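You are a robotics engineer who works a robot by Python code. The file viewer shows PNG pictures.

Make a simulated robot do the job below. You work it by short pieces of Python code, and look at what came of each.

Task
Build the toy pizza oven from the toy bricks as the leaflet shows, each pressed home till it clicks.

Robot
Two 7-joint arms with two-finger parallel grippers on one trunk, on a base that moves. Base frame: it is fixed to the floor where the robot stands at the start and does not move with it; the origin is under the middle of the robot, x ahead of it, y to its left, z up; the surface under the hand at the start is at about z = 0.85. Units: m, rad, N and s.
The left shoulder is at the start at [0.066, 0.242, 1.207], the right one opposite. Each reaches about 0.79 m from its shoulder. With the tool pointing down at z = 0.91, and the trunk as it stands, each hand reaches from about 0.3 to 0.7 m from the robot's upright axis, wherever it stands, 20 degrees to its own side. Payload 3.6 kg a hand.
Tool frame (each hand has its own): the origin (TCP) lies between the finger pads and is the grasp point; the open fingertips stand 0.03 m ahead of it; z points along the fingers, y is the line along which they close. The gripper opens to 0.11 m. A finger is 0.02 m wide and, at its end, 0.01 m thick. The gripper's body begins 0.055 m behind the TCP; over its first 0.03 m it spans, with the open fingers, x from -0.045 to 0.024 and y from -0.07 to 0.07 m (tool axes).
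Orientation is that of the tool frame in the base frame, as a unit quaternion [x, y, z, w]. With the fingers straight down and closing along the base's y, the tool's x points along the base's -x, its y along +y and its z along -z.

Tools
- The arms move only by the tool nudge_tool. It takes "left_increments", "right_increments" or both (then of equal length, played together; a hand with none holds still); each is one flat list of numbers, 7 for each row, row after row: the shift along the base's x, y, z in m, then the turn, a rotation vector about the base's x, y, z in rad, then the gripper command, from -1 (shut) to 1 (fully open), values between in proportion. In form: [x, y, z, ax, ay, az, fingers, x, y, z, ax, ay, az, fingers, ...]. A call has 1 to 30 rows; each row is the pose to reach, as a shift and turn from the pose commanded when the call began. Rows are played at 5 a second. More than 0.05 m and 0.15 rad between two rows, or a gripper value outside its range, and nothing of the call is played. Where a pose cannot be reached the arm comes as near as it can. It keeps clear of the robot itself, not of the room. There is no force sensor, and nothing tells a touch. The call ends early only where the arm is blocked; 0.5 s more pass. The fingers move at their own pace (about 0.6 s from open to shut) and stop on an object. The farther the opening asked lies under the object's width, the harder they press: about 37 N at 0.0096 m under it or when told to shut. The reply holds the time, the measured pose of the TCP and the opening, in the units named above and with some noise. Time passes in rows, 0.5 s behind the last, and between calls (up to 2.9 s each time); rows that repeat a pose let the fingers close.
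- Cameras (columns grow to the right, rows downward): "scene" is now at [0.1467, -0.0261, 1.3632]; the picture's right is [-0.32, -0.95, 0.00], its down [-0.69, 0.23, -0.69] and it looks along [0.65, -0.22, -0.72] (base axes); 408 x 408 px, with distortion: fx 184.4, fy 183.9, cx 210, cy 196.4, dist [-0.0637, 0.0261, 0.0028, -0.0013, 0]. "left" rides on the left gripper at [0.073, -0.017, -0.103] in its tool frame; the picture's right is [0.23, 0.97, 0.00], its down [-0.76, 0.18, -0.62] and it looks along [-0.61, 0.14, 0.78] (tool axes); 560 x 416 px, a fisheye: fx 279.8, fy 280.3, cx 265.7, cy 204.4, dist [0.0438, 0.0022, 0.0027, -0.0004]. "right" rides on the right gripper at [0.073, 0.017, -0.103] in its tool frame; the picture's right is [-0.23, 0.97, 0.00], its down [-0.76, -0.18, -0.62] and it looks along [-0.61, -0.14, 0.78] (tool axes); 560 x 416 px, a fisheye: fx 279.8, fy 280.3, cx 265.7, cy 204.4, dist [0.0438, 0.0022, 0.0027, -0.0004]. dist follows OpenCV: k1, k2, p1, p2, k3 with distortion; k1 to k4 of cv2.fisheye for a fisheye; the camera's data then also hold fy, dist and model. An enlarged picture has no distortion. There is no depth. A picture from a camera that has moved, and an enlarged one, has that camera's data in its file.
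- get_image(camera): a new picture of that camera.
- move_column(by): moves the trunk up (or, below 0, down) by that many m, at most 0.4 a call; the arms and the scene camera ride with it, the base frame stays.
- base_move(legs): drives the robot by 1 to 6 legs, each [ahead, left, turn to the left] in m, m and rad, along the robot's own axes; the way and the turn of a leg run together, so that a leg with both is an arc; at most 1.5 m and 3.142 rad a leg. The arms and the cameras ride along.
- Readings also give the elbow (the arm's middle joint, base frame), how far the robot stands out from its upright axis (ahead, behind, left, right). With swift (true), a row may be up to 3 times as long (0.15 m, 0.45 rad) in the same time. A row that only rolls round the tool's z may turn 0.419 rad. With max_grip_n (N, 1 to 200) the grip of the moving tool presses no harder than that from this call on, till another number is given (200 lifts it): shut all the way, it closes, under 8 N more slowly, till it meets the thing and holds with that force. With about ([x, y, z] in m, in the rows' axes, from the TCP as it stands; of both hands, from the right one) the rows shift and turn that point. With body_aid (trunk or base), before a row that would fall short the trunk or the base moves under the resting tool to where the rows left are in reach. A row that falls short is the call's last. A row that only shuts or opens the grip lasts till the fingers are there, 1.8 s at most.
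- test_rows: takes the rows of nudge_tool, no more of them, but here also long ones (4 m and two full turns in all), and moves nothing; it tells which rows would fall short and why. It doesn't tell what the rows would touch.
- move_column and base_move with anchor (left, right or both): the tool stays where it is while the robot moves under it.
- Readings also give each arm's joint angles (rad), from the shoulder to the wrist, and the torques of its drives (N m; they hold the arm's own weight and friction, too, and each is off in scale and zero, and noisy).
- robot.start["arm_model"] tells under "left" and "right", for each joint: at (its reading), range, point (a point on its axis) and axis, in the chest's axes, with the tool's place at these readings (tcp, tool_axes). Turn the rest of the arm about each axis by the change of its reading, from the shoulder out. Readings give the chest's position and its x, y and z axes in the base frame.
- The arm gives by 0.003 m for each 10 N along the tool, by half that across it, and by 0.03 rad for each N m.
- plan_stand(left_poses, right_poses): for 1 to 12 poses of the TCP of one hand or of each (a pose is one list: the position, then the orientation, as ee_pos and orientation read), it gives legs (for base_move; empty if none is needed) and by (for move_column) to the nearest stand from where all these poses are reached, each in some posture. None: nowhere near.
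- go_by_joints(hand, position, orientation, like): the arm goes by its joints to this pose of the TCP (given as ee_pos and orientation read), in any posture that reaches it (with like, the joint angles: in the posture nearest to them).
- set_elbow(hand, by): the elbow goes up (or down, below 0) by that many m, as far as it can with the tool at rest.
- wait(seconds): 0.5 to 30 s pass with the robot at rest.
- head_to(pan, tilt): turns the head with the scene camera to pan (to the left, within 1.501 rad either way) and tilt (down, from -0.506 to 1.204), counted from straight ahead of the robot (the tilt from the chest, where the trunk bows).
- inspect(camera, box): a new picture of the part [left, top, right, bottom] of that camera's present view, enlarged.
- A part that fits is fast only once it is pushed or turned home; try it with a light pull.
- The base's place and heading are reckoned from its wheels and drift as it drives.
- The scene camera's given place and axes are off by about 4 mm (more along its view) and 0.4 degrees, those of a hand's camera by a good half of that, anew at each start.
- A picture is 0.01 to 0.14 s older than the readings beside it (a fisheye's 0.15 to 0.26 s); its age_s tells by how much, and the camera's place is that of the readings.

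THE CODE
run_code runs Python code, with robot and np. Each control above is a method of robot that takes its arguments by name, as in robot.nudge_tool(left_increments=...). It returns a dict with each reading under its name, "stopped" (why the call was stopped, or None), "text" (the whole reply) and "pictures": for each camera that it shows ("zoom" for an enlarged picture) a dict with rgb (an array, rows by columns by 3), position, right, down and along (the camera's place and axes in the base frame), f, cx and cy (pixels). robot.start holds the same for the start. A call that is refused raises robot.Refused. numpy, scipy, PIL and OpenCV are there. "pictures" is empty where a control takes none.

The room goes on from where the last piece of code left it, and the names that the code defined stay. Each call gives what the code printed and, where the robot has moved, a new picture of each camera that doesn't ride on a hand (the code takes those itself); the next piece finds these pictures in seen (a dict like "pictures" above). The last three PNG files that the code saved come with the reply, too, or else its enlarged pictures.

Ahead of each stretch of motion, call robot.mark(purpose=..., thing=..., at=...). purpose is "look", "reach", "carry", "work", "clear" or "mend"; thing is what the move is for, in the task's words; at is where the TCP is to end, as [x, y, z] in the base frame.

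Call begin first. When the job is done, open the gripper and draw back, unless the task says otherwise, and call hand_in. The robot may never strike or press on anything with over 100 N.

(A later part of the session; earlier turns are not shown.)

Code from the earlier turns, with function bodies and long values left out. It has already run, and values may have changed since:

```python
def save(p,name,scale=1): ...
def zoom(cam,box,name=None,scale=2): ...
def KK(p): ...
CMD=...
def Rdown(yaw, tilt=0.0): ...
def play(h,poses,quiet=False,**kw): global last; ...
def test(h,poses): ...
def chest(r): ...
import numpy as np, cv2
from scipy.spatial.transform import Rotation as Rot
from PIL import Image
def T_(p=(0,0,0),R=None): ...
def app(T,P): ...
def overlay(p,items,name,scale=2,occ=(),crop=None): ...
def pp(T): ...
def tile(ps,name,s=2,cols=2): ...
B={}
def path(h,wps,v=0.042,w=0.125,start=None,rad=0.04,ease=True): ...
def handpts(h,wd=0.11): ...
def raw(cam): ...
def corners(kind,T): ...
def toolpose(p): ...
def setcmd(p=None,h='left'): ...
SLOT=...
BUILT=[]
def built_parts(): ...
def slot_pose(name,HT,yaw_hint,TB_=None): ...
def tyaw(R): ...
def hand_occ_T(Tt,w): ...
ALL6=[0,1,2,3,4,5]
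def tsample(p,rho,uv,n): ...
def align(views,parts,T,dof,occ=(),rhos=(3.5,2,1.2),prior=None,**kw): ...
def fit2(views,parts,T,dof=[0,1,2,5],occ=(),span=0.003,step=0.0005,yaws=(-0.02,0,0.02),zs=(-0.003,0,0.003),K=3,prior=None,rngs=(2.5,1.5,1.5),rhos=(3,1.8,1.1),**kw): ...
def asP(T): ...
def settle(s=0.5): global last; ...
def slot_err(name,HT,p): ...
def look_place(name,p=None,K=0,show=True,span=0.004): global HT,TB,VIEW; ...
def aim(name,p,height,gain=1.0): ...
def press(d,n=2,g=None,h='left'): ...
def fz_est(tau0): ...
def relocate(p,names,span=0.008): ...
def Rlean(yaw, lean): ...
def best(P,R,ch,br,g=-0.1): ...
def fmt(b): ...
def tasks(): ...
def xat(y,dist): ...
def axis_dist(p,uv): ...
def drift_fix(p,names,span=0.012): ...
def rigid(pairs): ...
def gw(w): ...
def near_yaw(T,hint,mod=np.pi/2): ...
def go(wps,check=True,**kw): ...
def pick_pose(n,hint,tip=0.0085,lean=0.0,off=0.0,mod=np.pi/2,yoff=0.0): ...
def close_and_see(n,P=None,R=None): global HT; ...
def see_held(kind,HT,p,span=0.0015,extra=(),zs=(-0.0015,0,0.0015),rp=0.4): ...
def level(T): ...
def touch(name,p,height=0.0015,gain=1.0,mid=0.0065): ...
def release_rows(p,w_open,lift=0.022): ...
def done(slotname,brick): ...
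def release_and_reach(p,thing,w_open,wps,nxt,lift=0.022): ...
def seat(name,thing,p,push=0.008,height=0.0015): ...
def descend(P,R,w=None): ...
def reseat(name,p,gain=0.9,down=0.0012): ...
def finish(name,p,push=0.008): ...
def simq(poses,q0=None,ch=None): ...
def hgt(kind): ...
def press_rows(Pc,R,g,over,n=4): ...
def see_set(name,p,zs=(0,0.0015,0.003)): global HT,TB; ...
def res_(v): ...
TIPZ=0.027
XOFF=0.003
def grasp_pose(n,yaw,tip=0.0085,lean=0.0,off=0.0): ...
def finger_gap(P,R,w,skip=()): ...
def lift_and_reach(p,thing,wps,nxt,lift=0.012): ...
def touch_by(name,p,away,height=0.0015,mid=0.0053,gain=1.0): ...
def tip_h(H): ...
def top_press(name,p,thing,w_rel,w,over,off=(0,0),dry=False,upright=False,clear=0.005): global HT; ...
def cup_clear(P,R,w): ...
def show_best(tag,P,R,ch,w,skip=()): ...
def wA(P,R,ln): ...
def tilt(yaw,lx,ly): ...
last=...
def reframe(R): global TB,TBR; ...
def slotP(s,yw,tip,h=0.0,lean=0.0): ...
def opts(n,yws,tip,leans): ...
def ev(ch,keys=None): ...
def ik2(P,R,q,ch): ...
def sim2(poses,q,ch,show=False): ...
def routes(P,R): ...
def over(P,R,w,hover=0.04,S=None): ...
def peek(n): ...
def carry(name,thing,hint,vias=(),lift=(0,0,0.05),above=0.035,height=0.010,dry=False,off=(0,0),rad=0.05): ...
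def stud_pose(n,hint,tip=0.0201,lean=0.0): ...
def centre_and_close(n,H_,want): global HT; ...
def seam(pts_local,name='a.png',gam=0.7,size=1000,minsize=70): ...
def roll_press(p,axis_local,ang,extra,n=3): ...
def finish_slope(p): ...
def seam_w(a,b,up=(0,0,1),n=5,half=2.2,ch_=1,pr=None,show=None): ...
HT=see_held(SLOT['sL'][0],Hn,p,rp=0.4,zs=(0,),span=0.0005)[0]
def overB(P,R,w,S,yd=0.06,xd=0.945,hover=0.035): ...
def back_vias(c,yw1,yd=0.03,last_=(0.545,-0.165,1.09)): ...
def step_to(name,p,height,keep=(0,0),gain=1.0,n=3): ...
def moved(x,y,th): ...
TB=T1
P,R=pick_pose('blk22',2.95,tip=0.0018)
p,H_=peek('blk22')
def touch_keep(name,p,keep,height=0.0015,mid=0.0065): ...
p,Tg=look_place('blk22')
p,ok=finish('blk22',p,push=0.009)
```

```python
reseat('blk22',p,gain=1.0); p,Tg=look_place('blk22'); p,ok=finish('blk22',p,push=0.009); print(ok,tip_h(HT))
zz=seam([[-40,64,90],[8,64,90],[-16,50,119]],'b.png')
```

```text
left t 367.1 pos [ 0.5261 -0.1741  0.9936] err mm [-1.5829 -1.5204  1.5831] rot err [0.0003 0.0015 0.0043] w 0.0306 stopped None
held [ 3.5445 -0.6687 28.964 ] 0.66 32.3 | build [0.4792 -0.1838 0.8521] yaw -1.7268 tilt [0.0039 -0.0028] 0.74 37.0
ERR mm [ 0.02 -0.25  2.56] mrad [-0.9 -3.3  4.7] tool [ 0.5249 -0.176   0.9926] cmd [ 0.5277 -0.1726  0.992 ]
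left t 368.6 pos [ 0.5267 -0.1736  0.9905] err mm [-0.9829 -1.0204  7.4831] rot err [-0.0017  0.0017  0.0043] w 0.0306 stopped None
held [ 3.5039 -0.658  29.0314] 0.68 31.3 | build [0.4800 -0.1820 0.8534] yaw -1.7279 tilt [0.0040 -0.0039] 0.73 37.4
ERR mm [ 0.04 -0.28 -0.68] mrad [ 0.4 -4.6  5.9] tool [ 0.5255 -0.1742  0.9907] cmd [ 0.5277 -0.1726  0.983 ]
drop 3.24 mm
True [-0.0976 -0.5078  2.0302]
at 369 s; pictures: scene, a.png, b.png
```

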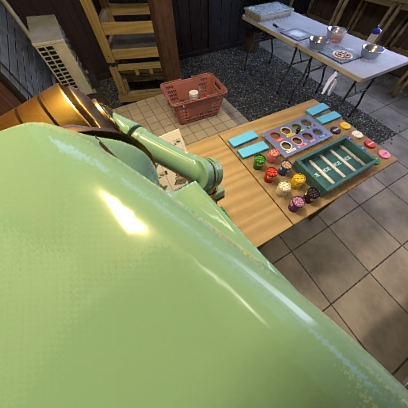

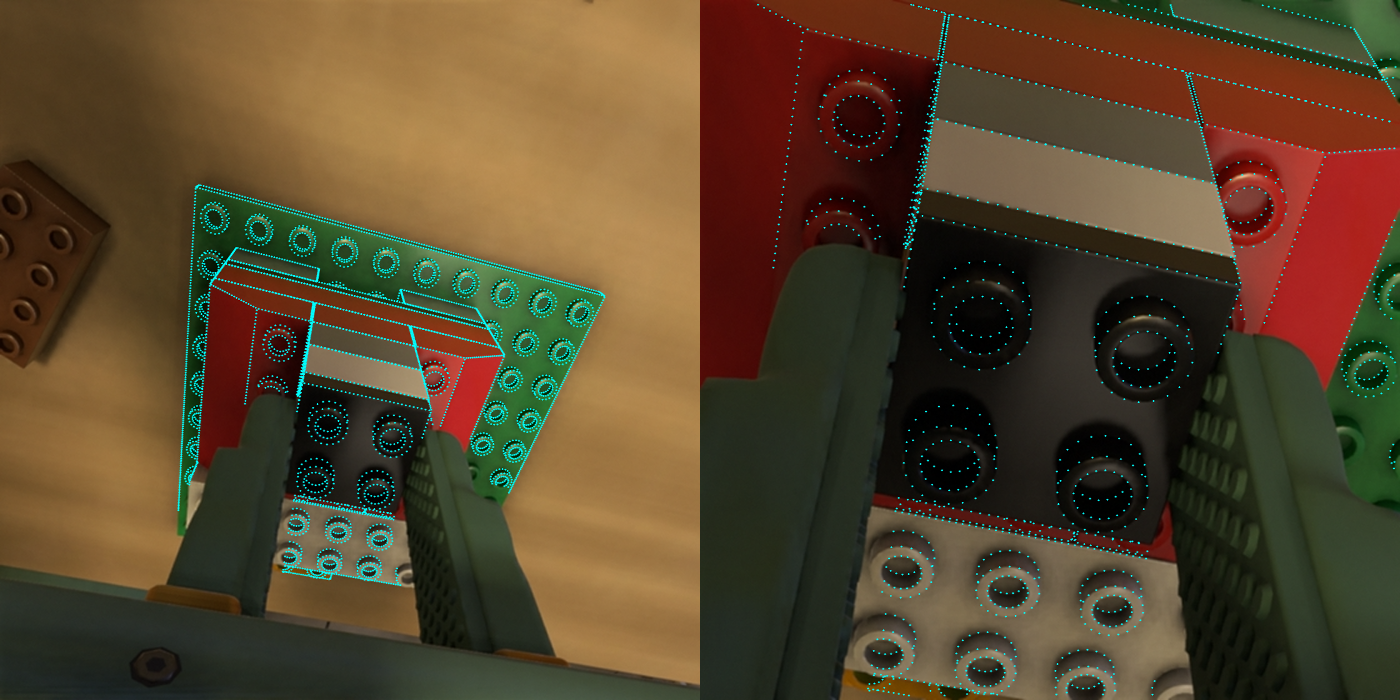

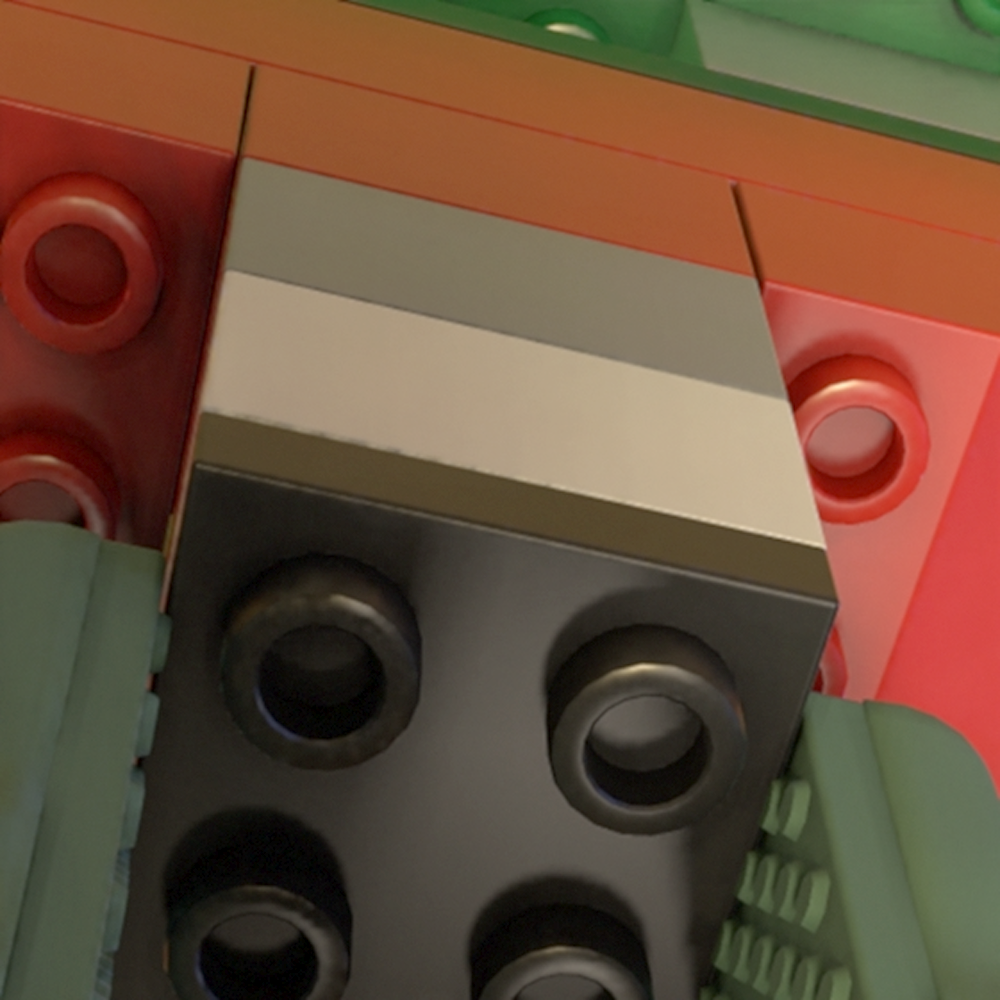

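```python
done('blk22','blk22'); o=relocate(p,['brown24'])
def build_clear(P,R,w,load=None):
    H=handpts('left',w)+[XOFF,0,TIPZ-0.03]
    if load is not None: H=np.vstack([H,app(load[1],corners(load[0],np.eye(4)))])
    F=app(T_(P,R),H); out=[]
    for n in BUILT:
        k,Tl=SLOT[n]; q=app(np.linalg.inv(TB@Tl),F); h=hgt(k)+0.004
        out.append((float(np.linalg.norm(np.maximum(np.c_[np.abs(q[:,0])-k[0]*0.008,np.abs(q[:,1])-k[1]*0.008,q[:,2]-h],0),axis=1).min()),n))
    d,n=min(out); return round(d,3),n
ch=chest(last)
for yw in (0.925,4.07):
    P,R=pick_pose('brown24',yw,tip=0.009); print(yw,P,build_clear(P,R,0.078)); show_best('  ',P,R,ch,0.078,['brown24'])
Ps,Rs=slotP('brown24',1.41,0.009); print(Ps,build_clear(Ps,Rs,0.078)); show_best('  ',Ps,Rs,ch,0.064)
rel=release_rows(p,0.046,0.018); st=dict(p=rel[-1][0],R=rel[-1][1],g=rel[-1][2])
for yw in (0.925,4.07):
    P,R=pick_pose('brown24',yw,tip=0.009); Rm=Rot.from_rotvec((R*st['R'].inv()).as_rotvec()*0.55)*st['R']
    ps=path('left',[([0.55,-0.115,0.998],Rm,gw(0.07),0.03),(P+[0,0,0.05],R,gw(0.078),0.01),(P,None,None)],start=st)
    print(yw,len(ps),sim2(rel+ps,last['left_joint angles'],ch),min(build_clear(a,b,0.055*(g+1)) for a,b,g in ps),test('left',rel+ps))
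```

```text
brown24 [0.5396 -0.0501 0.8540] yaw -0.6437 tilt [0.0000 0.0000] moved mm [-3.   1.   1.5] 0.85 37.1
0.925 [ 0.5408 -0.0473  0.89  ] (0.018, 'blk22')
   [ 0.541 -0.047  0.89 ] (1.0, array([ 0.81,  1.05, -2.29,  2.15,  0.47, -1.11, -1.65]), (0.057, 'hand'), 0.28) [(27.4, 'base')]
4.07 [ 0.5384 -0.053   0.89  ] (0.023, 'sL')
   [ 0.538 -0.053  0.89 ] (1.0, array([ 0.79,  1.05, -2.24,  2.15,  0.5 , -1.12,  1.45]), (0.059, 'hand'), 0.33) [(27.4, 'base')]
[ 0.4381 -0.2372  0.8954] (0.018, 'blk22')
   [ 0.438 -0.237  0.895] (1.0, array([ 1.22,  0.58, -2.29,  1.82,  1.13, -0.99, -1.37]), (0.134, 'hand'), 0.28) [(4.8, 'base')]
0.925 19 ((0.057, 'hand', array([ 0.54, -0.05,  0.89])), 0.08, 0.0001, 0.13, array([ 0.05,  1.14, -1.38,  2.15,  0.57, -1.21, -2.07]), 0.0) (0.001, 'blk22') every row is in reach
4.07 11 ((0.059, 'hand', array([ 0.54, -0.05,  0.89])), 0.09, 0.0001, 0.13, array([-0.2 ,  1.09, -1.06,  2.15,  0.62, -1.26,  0.93]), 0.04) (0.0, 'blk22') every row is in reach
at 369 s; pictures: scene, 1097_zoom.png
```

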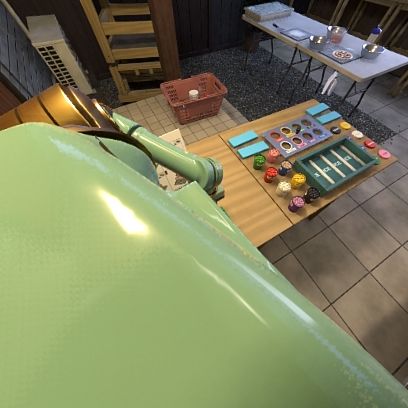

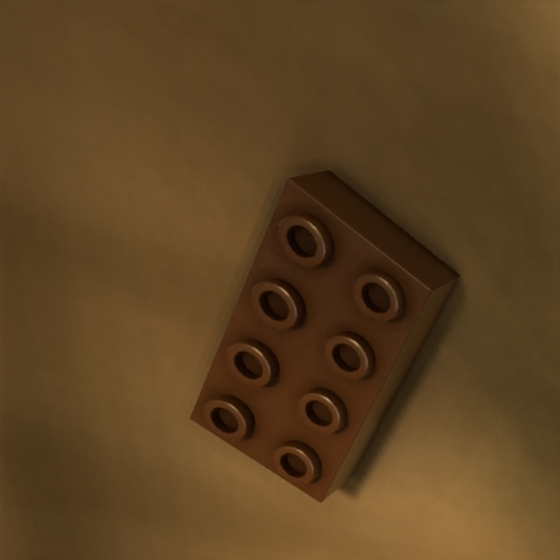

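```python
k,T=B['brown24']; T[2,3]=0.8525
rel=release_rows(p,0.046,0.020); st=dict(p=rel[-1][0],R=rel[-1][1],g=rel[-1][2])
P,R=pick_pose('brown24',0.925,tip=0.009)
wB=[([0.585,-0.15,1.012],Rdown(2.45),gw(0.055),0.025),([0.585,-0.08,0.965],Rdown(1.5),gw(0.075),0.03),(P+[0.002,0.002,0.045],R,gw(0.078))]
ps=path('left',wB+[(P,None,None)],start=st)
print(len(ps),sim2(rel+ps,last['left_joint angles'],ch),test('left',rel+ps)); print([build_clear(a,b,0.055*(g+1)) for a,b,g in ps])
```

```text
19 ((0.054, 'hand', array([ 0.58, -0.09,  0.97])), 0.14, 0.0, 0.16, array([ 0.  ,  1.14, -1.33,  2.15,  0.57, -1.21, -2.09]), 0.01) every row is in reach
[(0.012, 'blk22'), (0.012, 'blk22'), (0.012, 'blk22'), (0.011, 'blk22'), (0.009, 'blk22'), (0.005, 'blk22'), (0.003, 'blk22'), (0.006, 'blk22'), (0.017, 'blk22'), (0.027, 'sL'), (0.023, 'sL'), (0.027, 'sL'), (0.037, 'sL'), (0.048, 'sL'), (0.059, 'sL'), (0.055, 'sL'), (0.051, 'red26'), (0.031, 'blk22'), (0.017, 'blk22')]
at 369 s; pictures: scene
```

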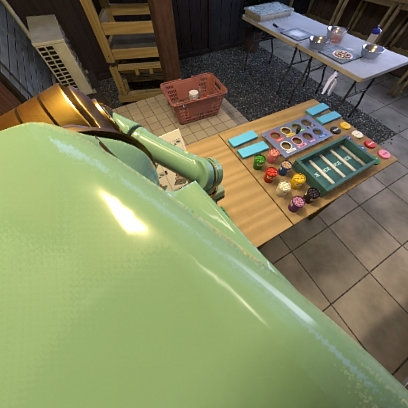

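```python
rel=release_rows(p,0.046,0.023); st=dict(p=rel[-1][0],R=rel[-1][1],g=rel[-1][2])
wB=[([0.595,-0.115,1.016],Rdown(2.35),gw(0.05),0.02),([0.578,-0.06,0.965],Rdown(1.4),gw(0.075),0.03),(P+[0.002,0.002,0.045],R,gw(0.078))]
ps=path('left',wB+[(P,None,None)],start=st); s_=sim2(rel+ps,last['left_joint angles'],ch); bc=[build_clear(a,b,0.055*(g+1)) for a,b,g in ps]
print(len(ps),s_,bc)
if min(bc)[0]>0.0105 and s_[0][0]>0.03:
    r=release_and_reach(p,'black 2x2 plate (cap)',0.046,wB,'brown 2x4 brick',lift=0.023)
    p=settle(); setcmd(p); o=relocate(p,['brown24']); tile([p['rgb'][:, 72:488]]+o,'a.png',600)
    P,R=pick_pose('brown24',0.925,tip=0.009); print(build_clear(P,R,0.078),last['left_joint angles'])
```

```text
19 ((0.057, 'hand', array([ 0.54, -0.05,  0.89])), 0.07, 0.0, 0.15, array([-0.  ,  1.14, -1.32,  2.15,  0.57, -1.21, -2.09]), 0.01) [(0.015, 'blk22'), (0.015, 'blk22'), (0.015, 'blk22'), (0.015, 'blk22'), (0.021, 'blk22'), (0.026, 'blk22'), (0.028, 'blk22'), (0.032, 'blk22'), (0.04, 'blk22'), (0.038, 'sL'), (0.039, 'sL'), (0.044, 'sL'), (0.052, 'sL'), (0.06, 'sL'), (0.067, 'sL'), (0.06, 'sL'), (0.053, 'red26'), (0.031, 'blk22'), (0.017, 'blk22')]
23 rows; least clearance (np.float64(0.061), 'hand', array([ 0.571, -0.059,  0.96 ])) joint margin 0.07 ik err 0.0001 end q [-0.    1.24 -1.3   2.32  0.62 -1.3  -2.04] elbow [0.781 0.008 1.279]
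left t 374.6 pos [ 0.5426 -0.0459  0.9346] err mm [-0.1765 -0.6158  1.1   ] rot err [ 0.0009 -0.0063  0.002 ] w 0.0779 stopped None
brown24 [0.5340 -0.0546 0.8528] yaw -0.6434 tilt [0.0000 0.0000] moved mm [-5.6 -4.5  0.3] 0.83 38.0
(0.02, 'blk22') [0.005, 1.236, -1.309, 2.327, 0.627, -1.319, -2.026]
at 375 s; pictures: scene, a.png
```

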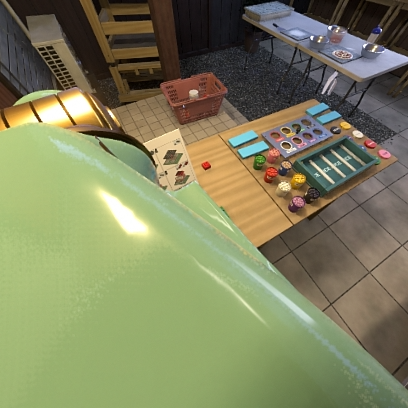

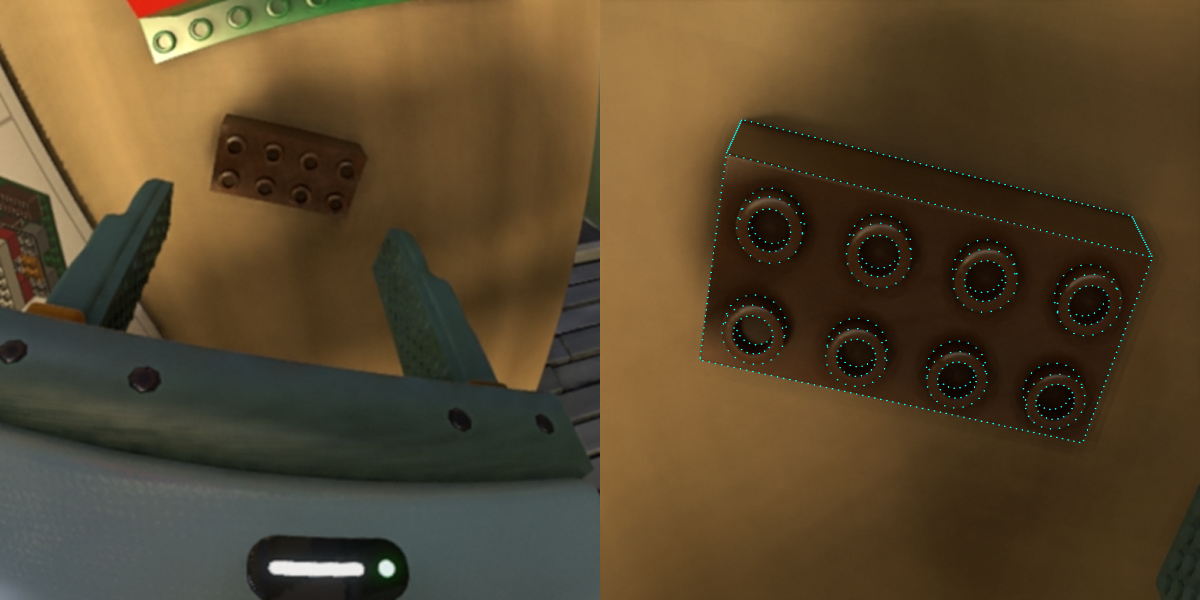

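```python
reframe(Rdown(0.925)); P,R=pick_pose('brown24',0.925,tip=0.010); print(build_clear(P,R,0.078))
robot.mark(purpose='reach',thing='brown 2x4 brick',at=list(map(float,P)))
r=descend(P,R)
if r is not None and not r['stopped']:
    p=close_and_see('brown24'); print(tip_h(HT)); reframe(Rdown(1.41))
    c=CMD['left']; Tg,_=slot_pose('brown24',HT,1.41,level(TB)); Pg,Rg=asP(Tg); print(Pg,tyaw(Rg)); k24=SLOT['brown24'][0]
    for vs in ([[0.465,-0.075,0.975],[0.425,-0.14,0.982],[0.425,-0.225,0.98]],[[0.46,-0.07,0.965],[0.415,-0.13,0.975],[0.415,-0.225,0.97]]):
        Y=lambda s:Rdown(0.925+s*(1.41-0.925))
        wps=[(c['p']+[0,0,0.05],None,None,0.025),(vs[0],Y(0.3),None,0.04),(vs[1],Y(0.6),None,0.04),(vs[2],Y(0.95),None,0.02),(Pg+TB[:3,:3]@[0.003,0,0.05],Rg,None,0.02),(Pg+[0,0,0.011],None,None)]
        ps=path('left',wps); print(len(ps),sim2(ps,last['left_joint angles'],ch),test('left',ps)); print([build_clear(a,b,0.0625,(k24,HT)) for a,b,g in ps])
```

```text
TB [0.4746 -0.1856 0.8534] yaw -1.7279 tilt [0.0040 -0.0039]
(0.018, 'blk22')
4 rows; least clearance (np.float64(0.062), 'hand', array([ 0.535, -0.052,  0.89 ])) joint margin 0.24 ik err 0.0001 end q [ 0.01  1.12 -1.32  2.15  0.59 -1.25 -2.08] elbow [0.765 0.006 1.246]
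left t 376.2 pos [ 0.5362 -0.0527  0.8888] err mm [ 1.0311 -0.9318 -1.005 ] rot err [0.0018 0.0054 0.0017] w 0.0779 stopped None
left t 377.3 pos [ 0.536  -0.0529  0.8889] err mm [ 0.8311 -1.1318 -0.905 ] rot err [0.0018 0.0054 0.0017] w 0.0624 stopped None
held at [ 2.15 -0.77 35.15] {'n': 469, 'of': 496, 'inl': 0.72, 'med': 0.37, 'score': 35.5, 'd_mm': 0.04} z axis [ 0.0048  0.0053 -1.    ] x axis [ 0.0011 -1.     -0.0053]
[ 0.0217 -0.8118  8.1563]
TB [0.4764 -0.1859 0.8534] yaw -1.7279 tilt [0.0040 -0.0039]
[ 0.4345 -0.2417  0.8949] 1.4148506930599447
10 ((0.06, 'up', array([ 0.46, -0.09,  0.98])), 0.1, 0.0, 0.22, array([ 0.31,  0.65, -1.03,  1.84,  1.1 , -1.71, -1.78]), 0.01) every row is in reach
[(0.041, 'blk22'), (0.039, 'sL'), (0.024, 'sL'), (0.013, 'white26'), (0.017, 'white26'), (0.019, 'white26'), (0.018, 'white26'), (0.012, 'white26'), (0.017, 'white26'), (0.016, 'white26')]
10 ((0.058, 'up', array([ 0.45, -0.09,  0.97])), 0.11, 0.0, 0.21, array([ 0.3 ,  0.65, -1.02,  1.84,  1.1 , -1.72, -1.78]), 0.01) every row is in reach
[(0.041, 'blk22'), (0.039, 'sL'), (0.026, 'sL'), (0.005, 'white26'), (0.01, 'white26'), (0.011, 'white26'), (0.009, 'white26'), (0.011, 'white26'), (0.017, 'rR'), (0.016, 'white26')]
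at 377 s; pictures: scene, b.png
```

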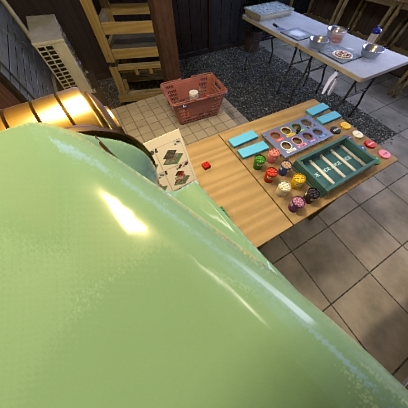

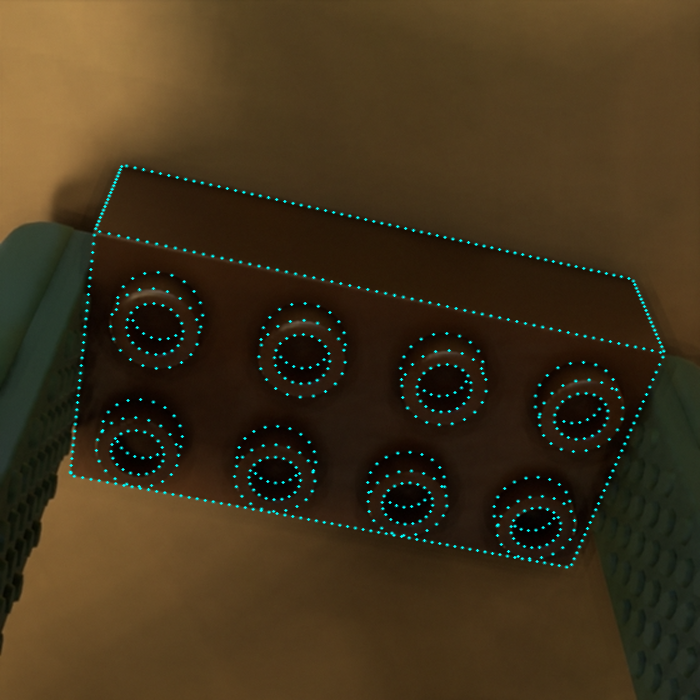

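```python
Y=lambda s:Rdown(0.925+s*(1.415-0.925)); Po=Pg+TB[:3,:3]@[0.002,0,0]
wps=[(c['p']+[0,0,0.055],None,None,0.025),([0.468,-0.068,0.982],Y(0.3),None,0.04),([0.425,-0.14,0.988],Y(0.6),None,0.04),(np.r_[Po[:2]+[0,-0.004],0.986],Rg,None,0.018),(Po+[0,0,0.011],None,None)]
ps=path('left',wps); ps.insert(len(ps)-1,(ps[-1][0]*0.75+ps[-2][0]*0.25,ps[-1][1],ps[-1][2]))
bc=[build_clear(a,b,0.0625,(k24,HT)) for a,b,g in ps]; t=test('left',ps); print(len(ps),sim2(ps,last['left_joint angles'],ch),t,bc)
if 'every row' in t and min(bc)[0]>0.013:
    robot.mark(purpose='carry',thing='brown 2x4 brick',at=list(map(float,Pg))); r=play('left',ps)
    p,Tg=look_place('brown24',K=2); print(last['left_joint angles'],tip_h(HT))
```

```text
12 ((0.059, 'up', array([ 0.44, -0.11,  0.99])), 0.06, 0.0, 0.21, array([ 0.31,  0.65, -1.03,  1.84,  1.1 , -1.72, -1.78]), 0.01) every row is in reach [(0.04, 'blk22'), (0.042, 'sL'), (0.032, 'sL'), (0.02, 'white26'), (0.023, 'white26'), (0.024, 'white26'), (0.024, 'white26'), (0.024, 'white26'), (0.021, 'sR'), (0.019, 'rR'), (0.018, 'white26'), (0.018, 'white26')]
left t 380.1 pos [ 0.4377 -0.2448  0.9049] err mm [ 3.481  -1.0776 -1.0085] rot err [-0.0011  0.003   0.0031] w 0.0624 stopped None
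held [ 2.3298 -0.8606 34.8994] 0.65 32.0 | build [0.4774 -0.1869 0.8528] yaw -1.7358 tilt [-0.0116 -0.0042] 0.66 33.6
ERR mm [2.6  1.28 9.56] mrad [-8.7  7.   9.7] tool [ 0.436  -0.2447  0.9042] cmd [ 0.4342 -0.2437  0.9059]
[0.316, 0.661, -1.042, 1.847, 1.101, -1.696, -1.782] [-0.0523 -0.6259  7.9036]
at 381 s; pictures: scene, a.png
```

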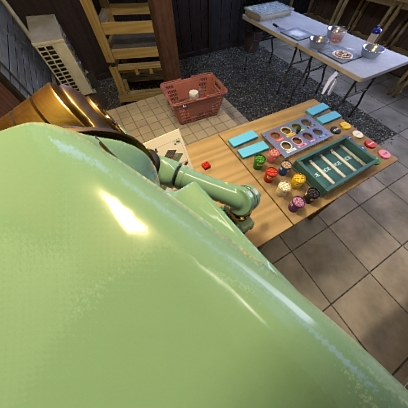

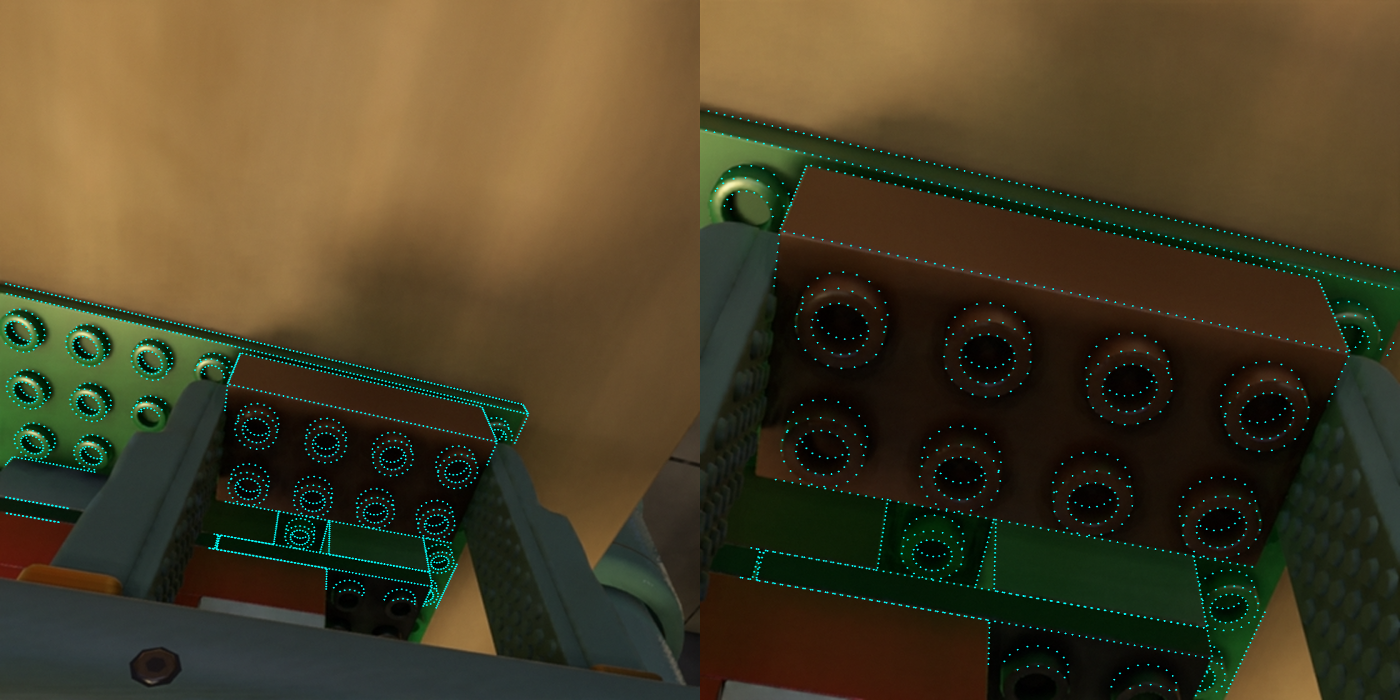

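```python
def look_wide(name,p,show=True):
    global TB
    kind=SLOT[name][0]; Tt=toolpose(p); oc=hand_occ_T(Tt,last['left_gripper_width'])+[(kind,Tt@HT)]
    vs=[zoom('left',[60,80,240,260]),zoom('left',[200,100,360,260])]
    TB,i=fit2(vs,built_parts(),TB,dof=ALL6,occ=oc,K=0,nc=16); e,a,Tg=slot_err(name,HT,p); print(pp(TB),i); print('ERR mm',e.round(2),'mrad',a.round(1))
    if show: tile([overlay(v,[(k,TB@t) for k,t in built_parts()]+[(kind,Tt@HT)],None,occ=oc[:-1]) for v in vs],'a.png',700)
    return Tg
Tg=look_wide('brown24',p); Tg=look_wide('brown24',p)
print(Rot.from_matrix(toolpose(p)[:3,:3]@HT[:3,:3]).as_rotvec(), (toolpose(p)@HT)[:3,2])
```

```text
[0.4774 -0.1866 0.8526] yaw -1.7333 tilt [-0.0080 -0.0004] {'n': 903, 'of': 1026, 'inl': 0.59, 'med': 0.49, 'score': 37.2, 'd_mm': 0.14}
ERR mm [2.72 1.13 9.83] mrad [-4.3  4.1  7.3]
[0.4774 -0.1867 0.8526] yaw -1.7334 tilt [-0.0083 -0.0004] {'n': 892, 'of': 1026, 'inl': 0.6, 'med': 0.48, 'score': 37.0, 'd_mm': 0.14}
ERR mm [2.71 1.14 9.82] mrad [-4.4  4.4  7.3]
[-0.0035  0.003  -0.1553] [0.0033 0.0033 1.    ]
at 381 s; pictures: a.png
```

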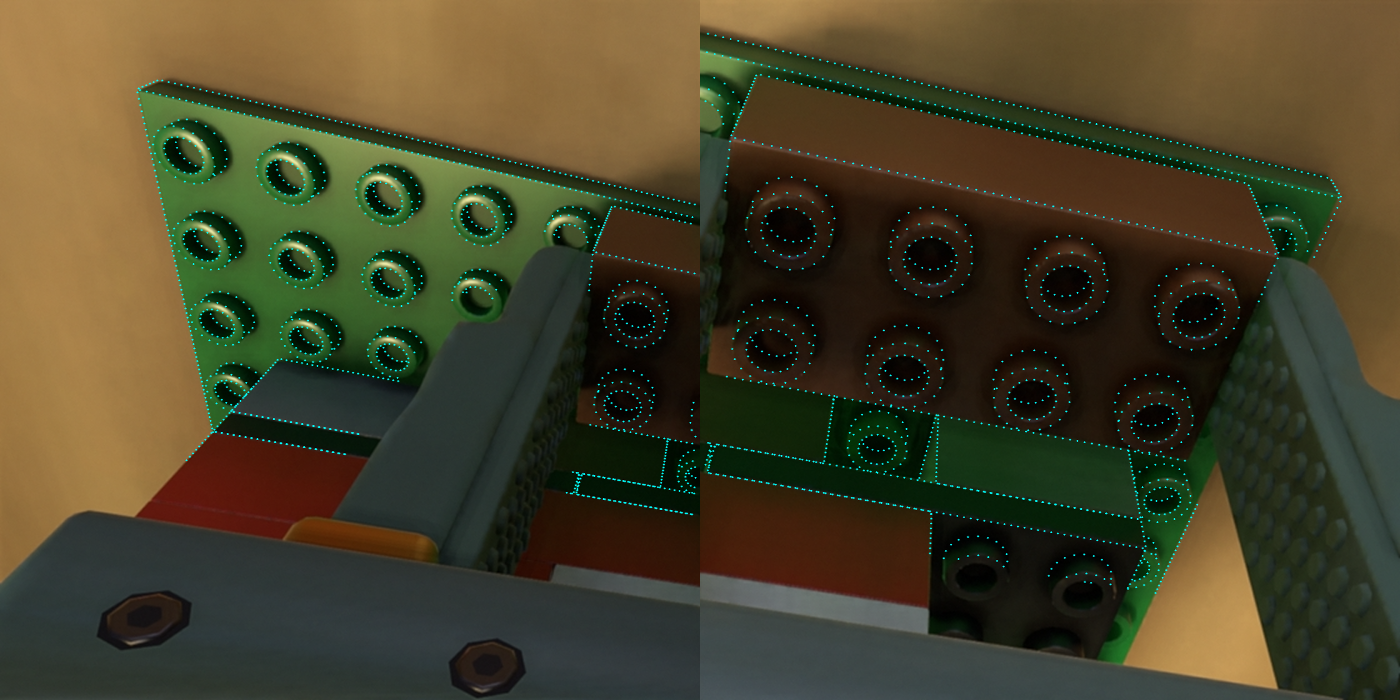

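```python
robot.mark(purpose='work',thing='brown 2x4 brick',at=list(map(float,Tg[:3,3])))
tau0=np.array(last['left_joint torques'])
touch('brown24',p); p,Tg=look_place('brown24',show=False); Tg=look_wide('brown24',p); print(fz_est(tau0))
p,ok=finish('brown24',p,push=0.012); print(ok,tip_h(HT),fz_est(tau0))
if ok: look_wide('brown24',p); zz=seam([[80,-64,6.4],[80,0,6.4],[80,-32,26]],'b.png')
```

```text
left t 381.6 pos [ 0.4348 -0.2412  0.8988] err mm [ 1.3755 -0.4324  1.248 ] rot err [ 0.0022  0.0025 -0.0009] w 0.0624 stopped None
held [ 2.3166 -0.837  34.8432] 0.66 32.5 | build [0.4765 -0.1884 0.8532] yaw -1.7385 tilt [-0.0151 -0.0088] 0.69 33.1
ERR mm [-0.42 -0.97  3.61] mrad [-7.5 12.8  3.4] tool [ 0.433  -0.2428  0.8985] cmd [ 0.4334 -0.2408  0.8976]
[0.4764 -0.1879 0.8531] yaw -1.7323 tilt [0.0012 -0.0070] {'n': 922, 'of': 1020, 'inl': 0.71, 'med': 0.36, 'score': 37.3, 'd_mm': 0.12}
ERR mm [-0.29 -1.28  4.64] mrad [-3.  -2.9 -2.8]
3.1
NOT CENTRED: no press
False [-0.0372 -0.6339  7.8477] 3.1
at 382 s; pictures: scene, a.png
```

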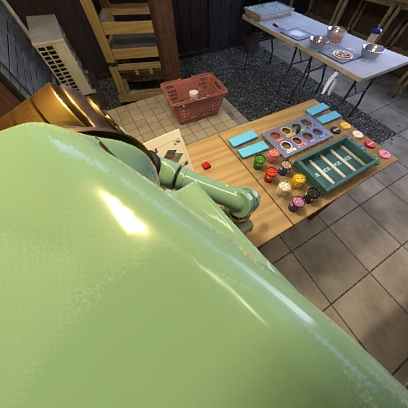

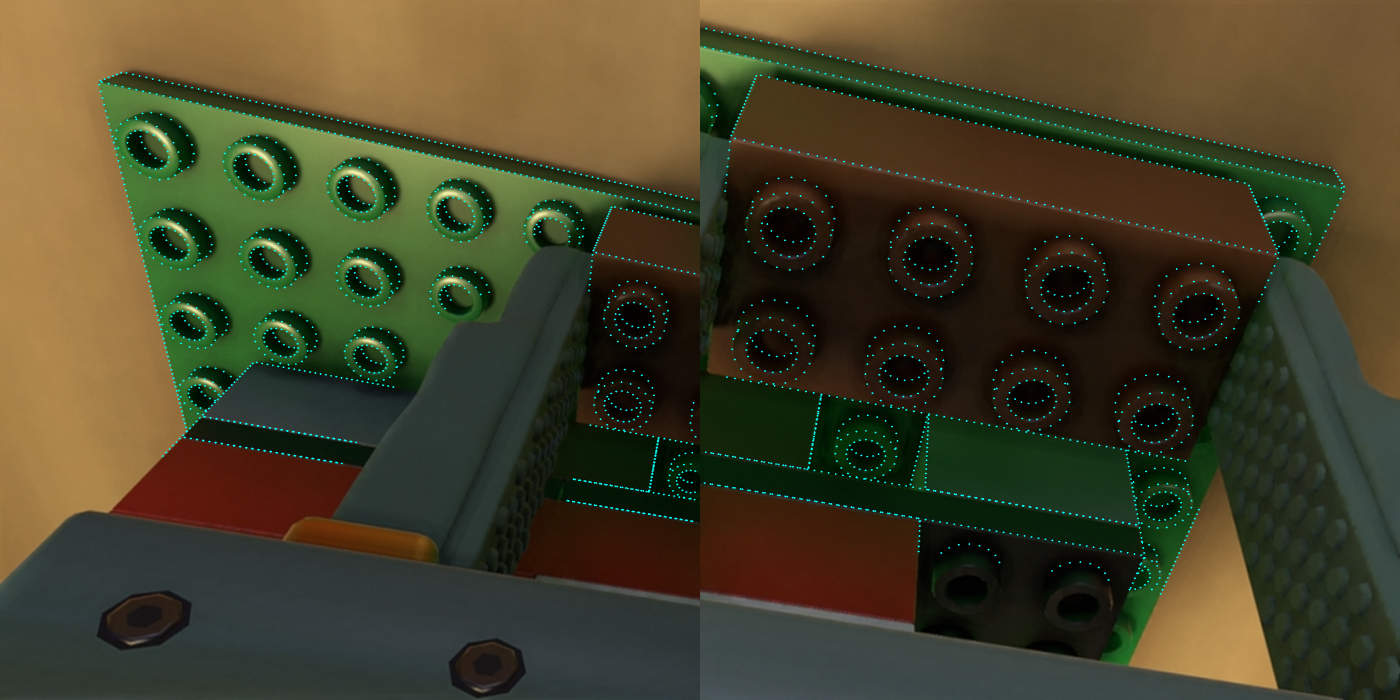

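```python
robot.mark(purpose='mend',thing='brown 2x4 brick',at=[0.4347,-0.2406,0.8976])
r=reseat('brown24',p,gain=0.95)
p,Tg=look_place('brown24',show=False)
Tg=look_wide('brown24',p)
```

```text
left t 383.4 pos [ 0.4363 -0.2422  0.8985] err mm [ 1.7223 -0.9621  0.948 ] rot err [0.0009 0.004  0.0019] w 0.0624 stopped None
held [ 2.2991 -0.8208 34.8711] 0.68 32.8 | build [0.4771 -0.1871 0.8540] yaw -1.7385 tilt [-0.0181 -0.0080] 0.7 34.9
ERR mm [-0.07  0.32  2.57] mrad [-7.9 11.7  6.5] tool [ 0.4348 -0.2419  0.8985] cmd [ 0.4346 -0.2412  0.8976]
[0.4770 -0.1867 0.8538] yaw -1.7353 tilt [-0.0115 -0.0025] {'n': 930, 'of': 1032, 'inl': 0.61, 'med': 0.49, 'score': 38.0, 'd_mm': 0.14}
ERR mm [0.1  0.24 2.93] mrad [-1.4  6.1  3.3]
at 384 s; pictures: scene, a.png
```

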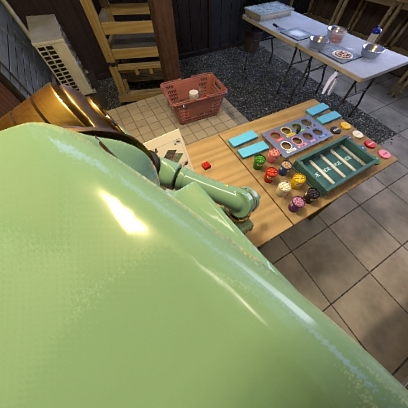

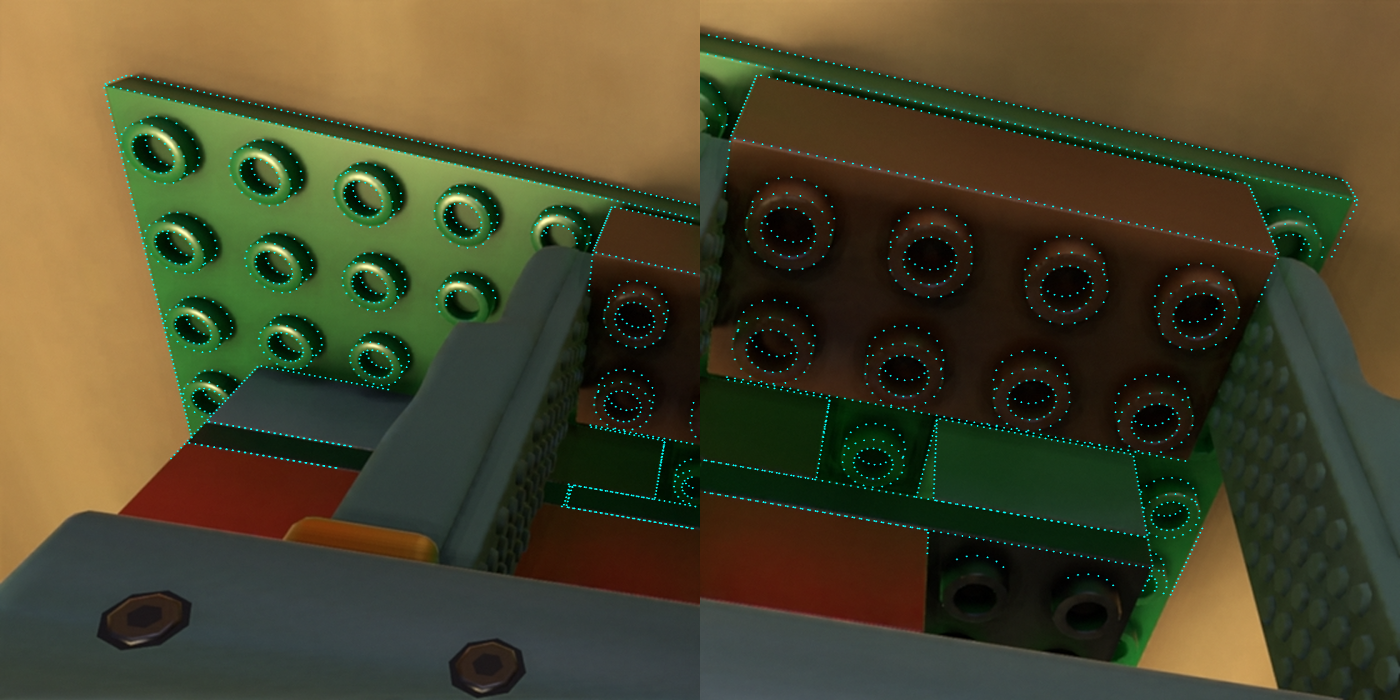

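```python
robot.mark(purpose='work',thing='brown 2x4 brick',at=[0.4346,-0.2412,0.8945])
e0,_,_=slot_err('brown24',HT,p); z0=toolpose(p)[2,3]
r=press(0.012,3)
p,Tg=look_place('brown24',show=False)
Tg=look_wide('brown24',p)
print('tool z',z0,toolpose(p)[2,3])
zz=seam([[80,-64,6.4],[80,0,6.4],[80,-32,26]],'b.png')
```

```text
left t 384.9 pos [ 0.4352 -0.2422  0.8958] err mm [ 0.6223 -0.9621 10.248 ] rot err [0.0007 0.0012 0.0019] w 0.0624 stopped None
held [ 2.2597 -0.8096 34.7684] 0.58 31.1 | build [0.4764 -0.1879 0.8536] yaw -1.7386 tilt [-0.0124 -0.0079] 0.76 35.7
ERR mm [-0.18  0.2  -0.74] mrad [-9.7 11.6  5.8] tool [ 0.4341 -0.2428  0.8944] cmd [ 0.4346 -0.2412  0.8856]
[0.4762 -0.1875 0.8532] yaw -1.7334 tilt [-0.0049 0.0018] {'n': 944, 'of': 1033, 'inl': 0.65, 'med': 0.44, 'score': 38.9, 'd_mm': 0.15}
ERR mm [-0.    0.1  -0.36] mrad [1.1 5.7 0.6]
tool z 0.8985027592393561 0.8943983192505367
at 385 s; pictures: scene, a.png, b.png
```

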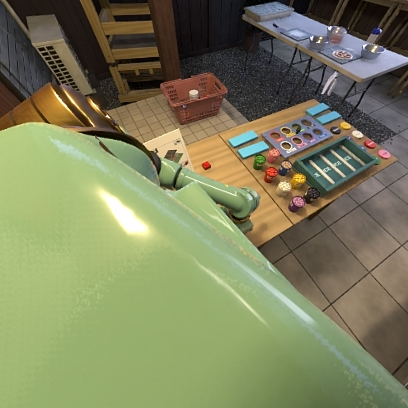

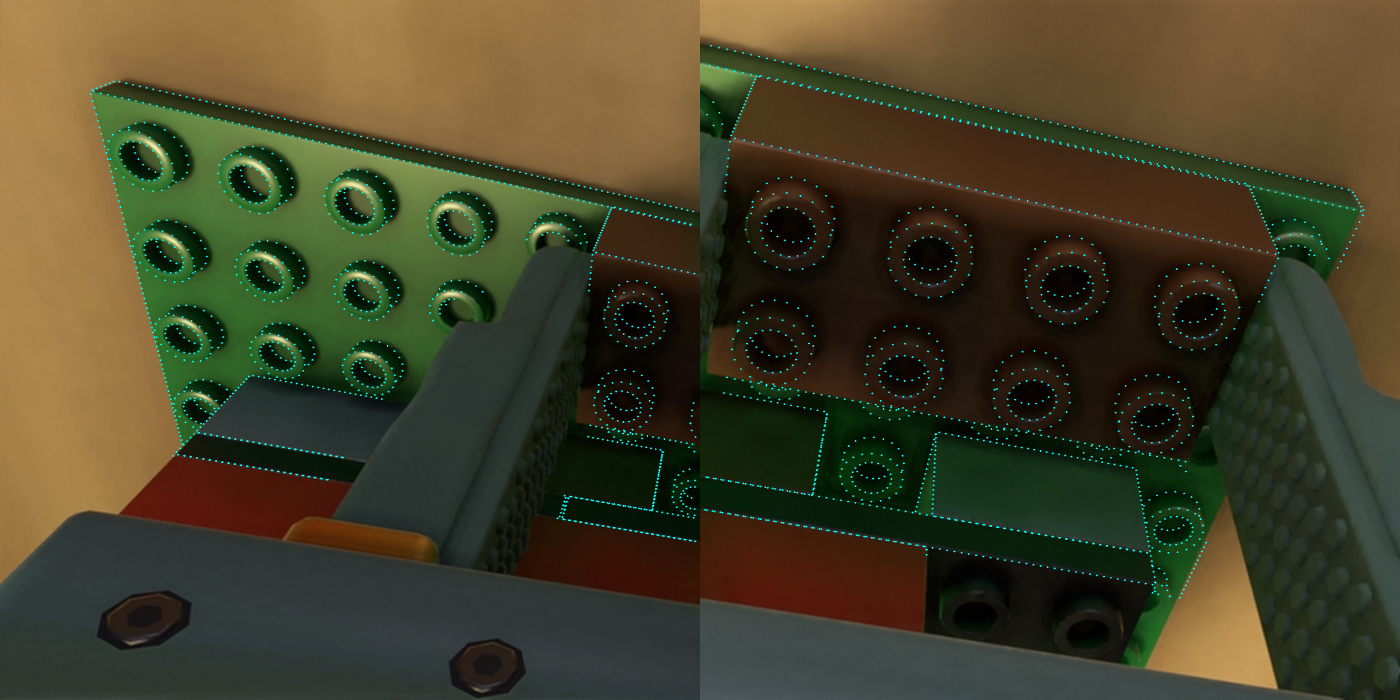

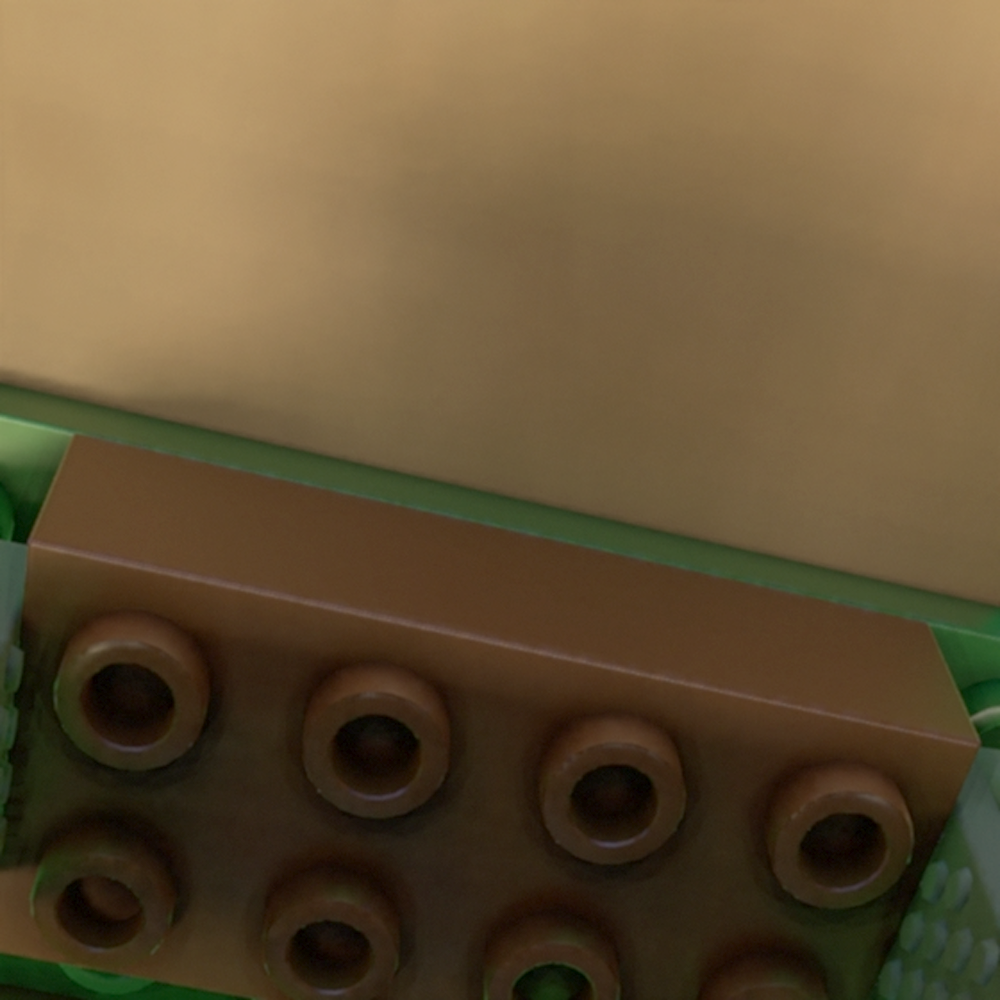

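```python
done('brown24','brown24')
rows=release_rows(p,0.078,0.026)
P1=rows[-1][0]; R=CMD['left']['R']
way=[P1+[0,-0.008,0.025],P1+[0.002,-0.028,0.055],P1+[0.008,-0.055,0.08],P1+[0.015,-0.08,0.095],P1+[0.018,-0.09,0.10]]
ws=[0.085,0.1,0.11,0.11,0.11]
for (P,Rr,g) in rows: print(P,build_clear(P,Rr,0.078))
for P,w in zip(way,ws): print(P,build_clear(P,R,w))
```

```text
[ 0.4346 -0.2412  0.8947] (0.007, 'brown24')
[ 0.4346 -0.2412  0.8947] (0.007, 'brown24')
[ 0.4346 -0.2412  0.8947] (0.007, 'brown24')
[ 0.4346 -0.2412  0.9038] (0.007, 'brown24')
[ 0.4346 -0.2412  0.9207] (0.012, 'brown24')
[ 0.4346 -0.2492  0.9457] (0.029, 'sR')
[ 0.4366 -0.2692  0.9757] (0.053, 'sR')
[ 0.4426 -0.2962  1.0007] (0.087, 'sR')
[ 0.4496 -0.3212  1.0157] (0.115, 'sR')
[ 0.4526 -0.3312  1.0207] (0.125, 'brown24')
at 385 s; pictures: none, as the robot has not moved
```

```python
Pend=P1+[0.018,-0.10,0.10]
st=dict(p=rows[-1][0],R=R,g=rows[-1][2])
rows2=path('left',[(P1+[0,-0.01,0.035],R,gw(0.095)),(Pend,R,1.0)],start=st,ease=True)
allr=rows+rows2
print(test('left',allr)); print([build_clear(q[0],q[1],(q[2]+1)/2*0.11) for q in rows2],[round(cup_clear(q[0],q[1],0.11),3) for q in rows2])
robot.mark(purpose='clear',thing='toy pizza oven',at=[float(v) for v in Pend])
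r=play('left',allr)
p=raw('left'); save(p['rgb'],'a.png') if False else Image.fromarray(cv2.resize(p['rgb'],None,fx=2,fy=2,interpolation=cv2.INTER_CUBIC)).save('a.png')
zz=seam([[80,-80,0],[80,80,0],[-80,-80,0],[-80,80,0],[0,0,125]],'b.png',size=1200)
```

```text
every row is in reach
[(0.028, 'sR'), (0.052, 'sR'), (0.086, 'sR'), (0.117, 'brown24'), (0.13, 'brown24')] [np.float64(0.195), np.float64(0.2), np.float64(0.189), np.float64(0.17), np.float64(0.164)]
left t 388.1 pos [ 0.4531 -0.3407  1.0195] err mm [ 0.5223  0.5379 -1.1983] rot err [-0.0032  0.0058  0.0004] w 0.1079 stopped None
at 388 s; pictures: scene, a.png, b.png
```

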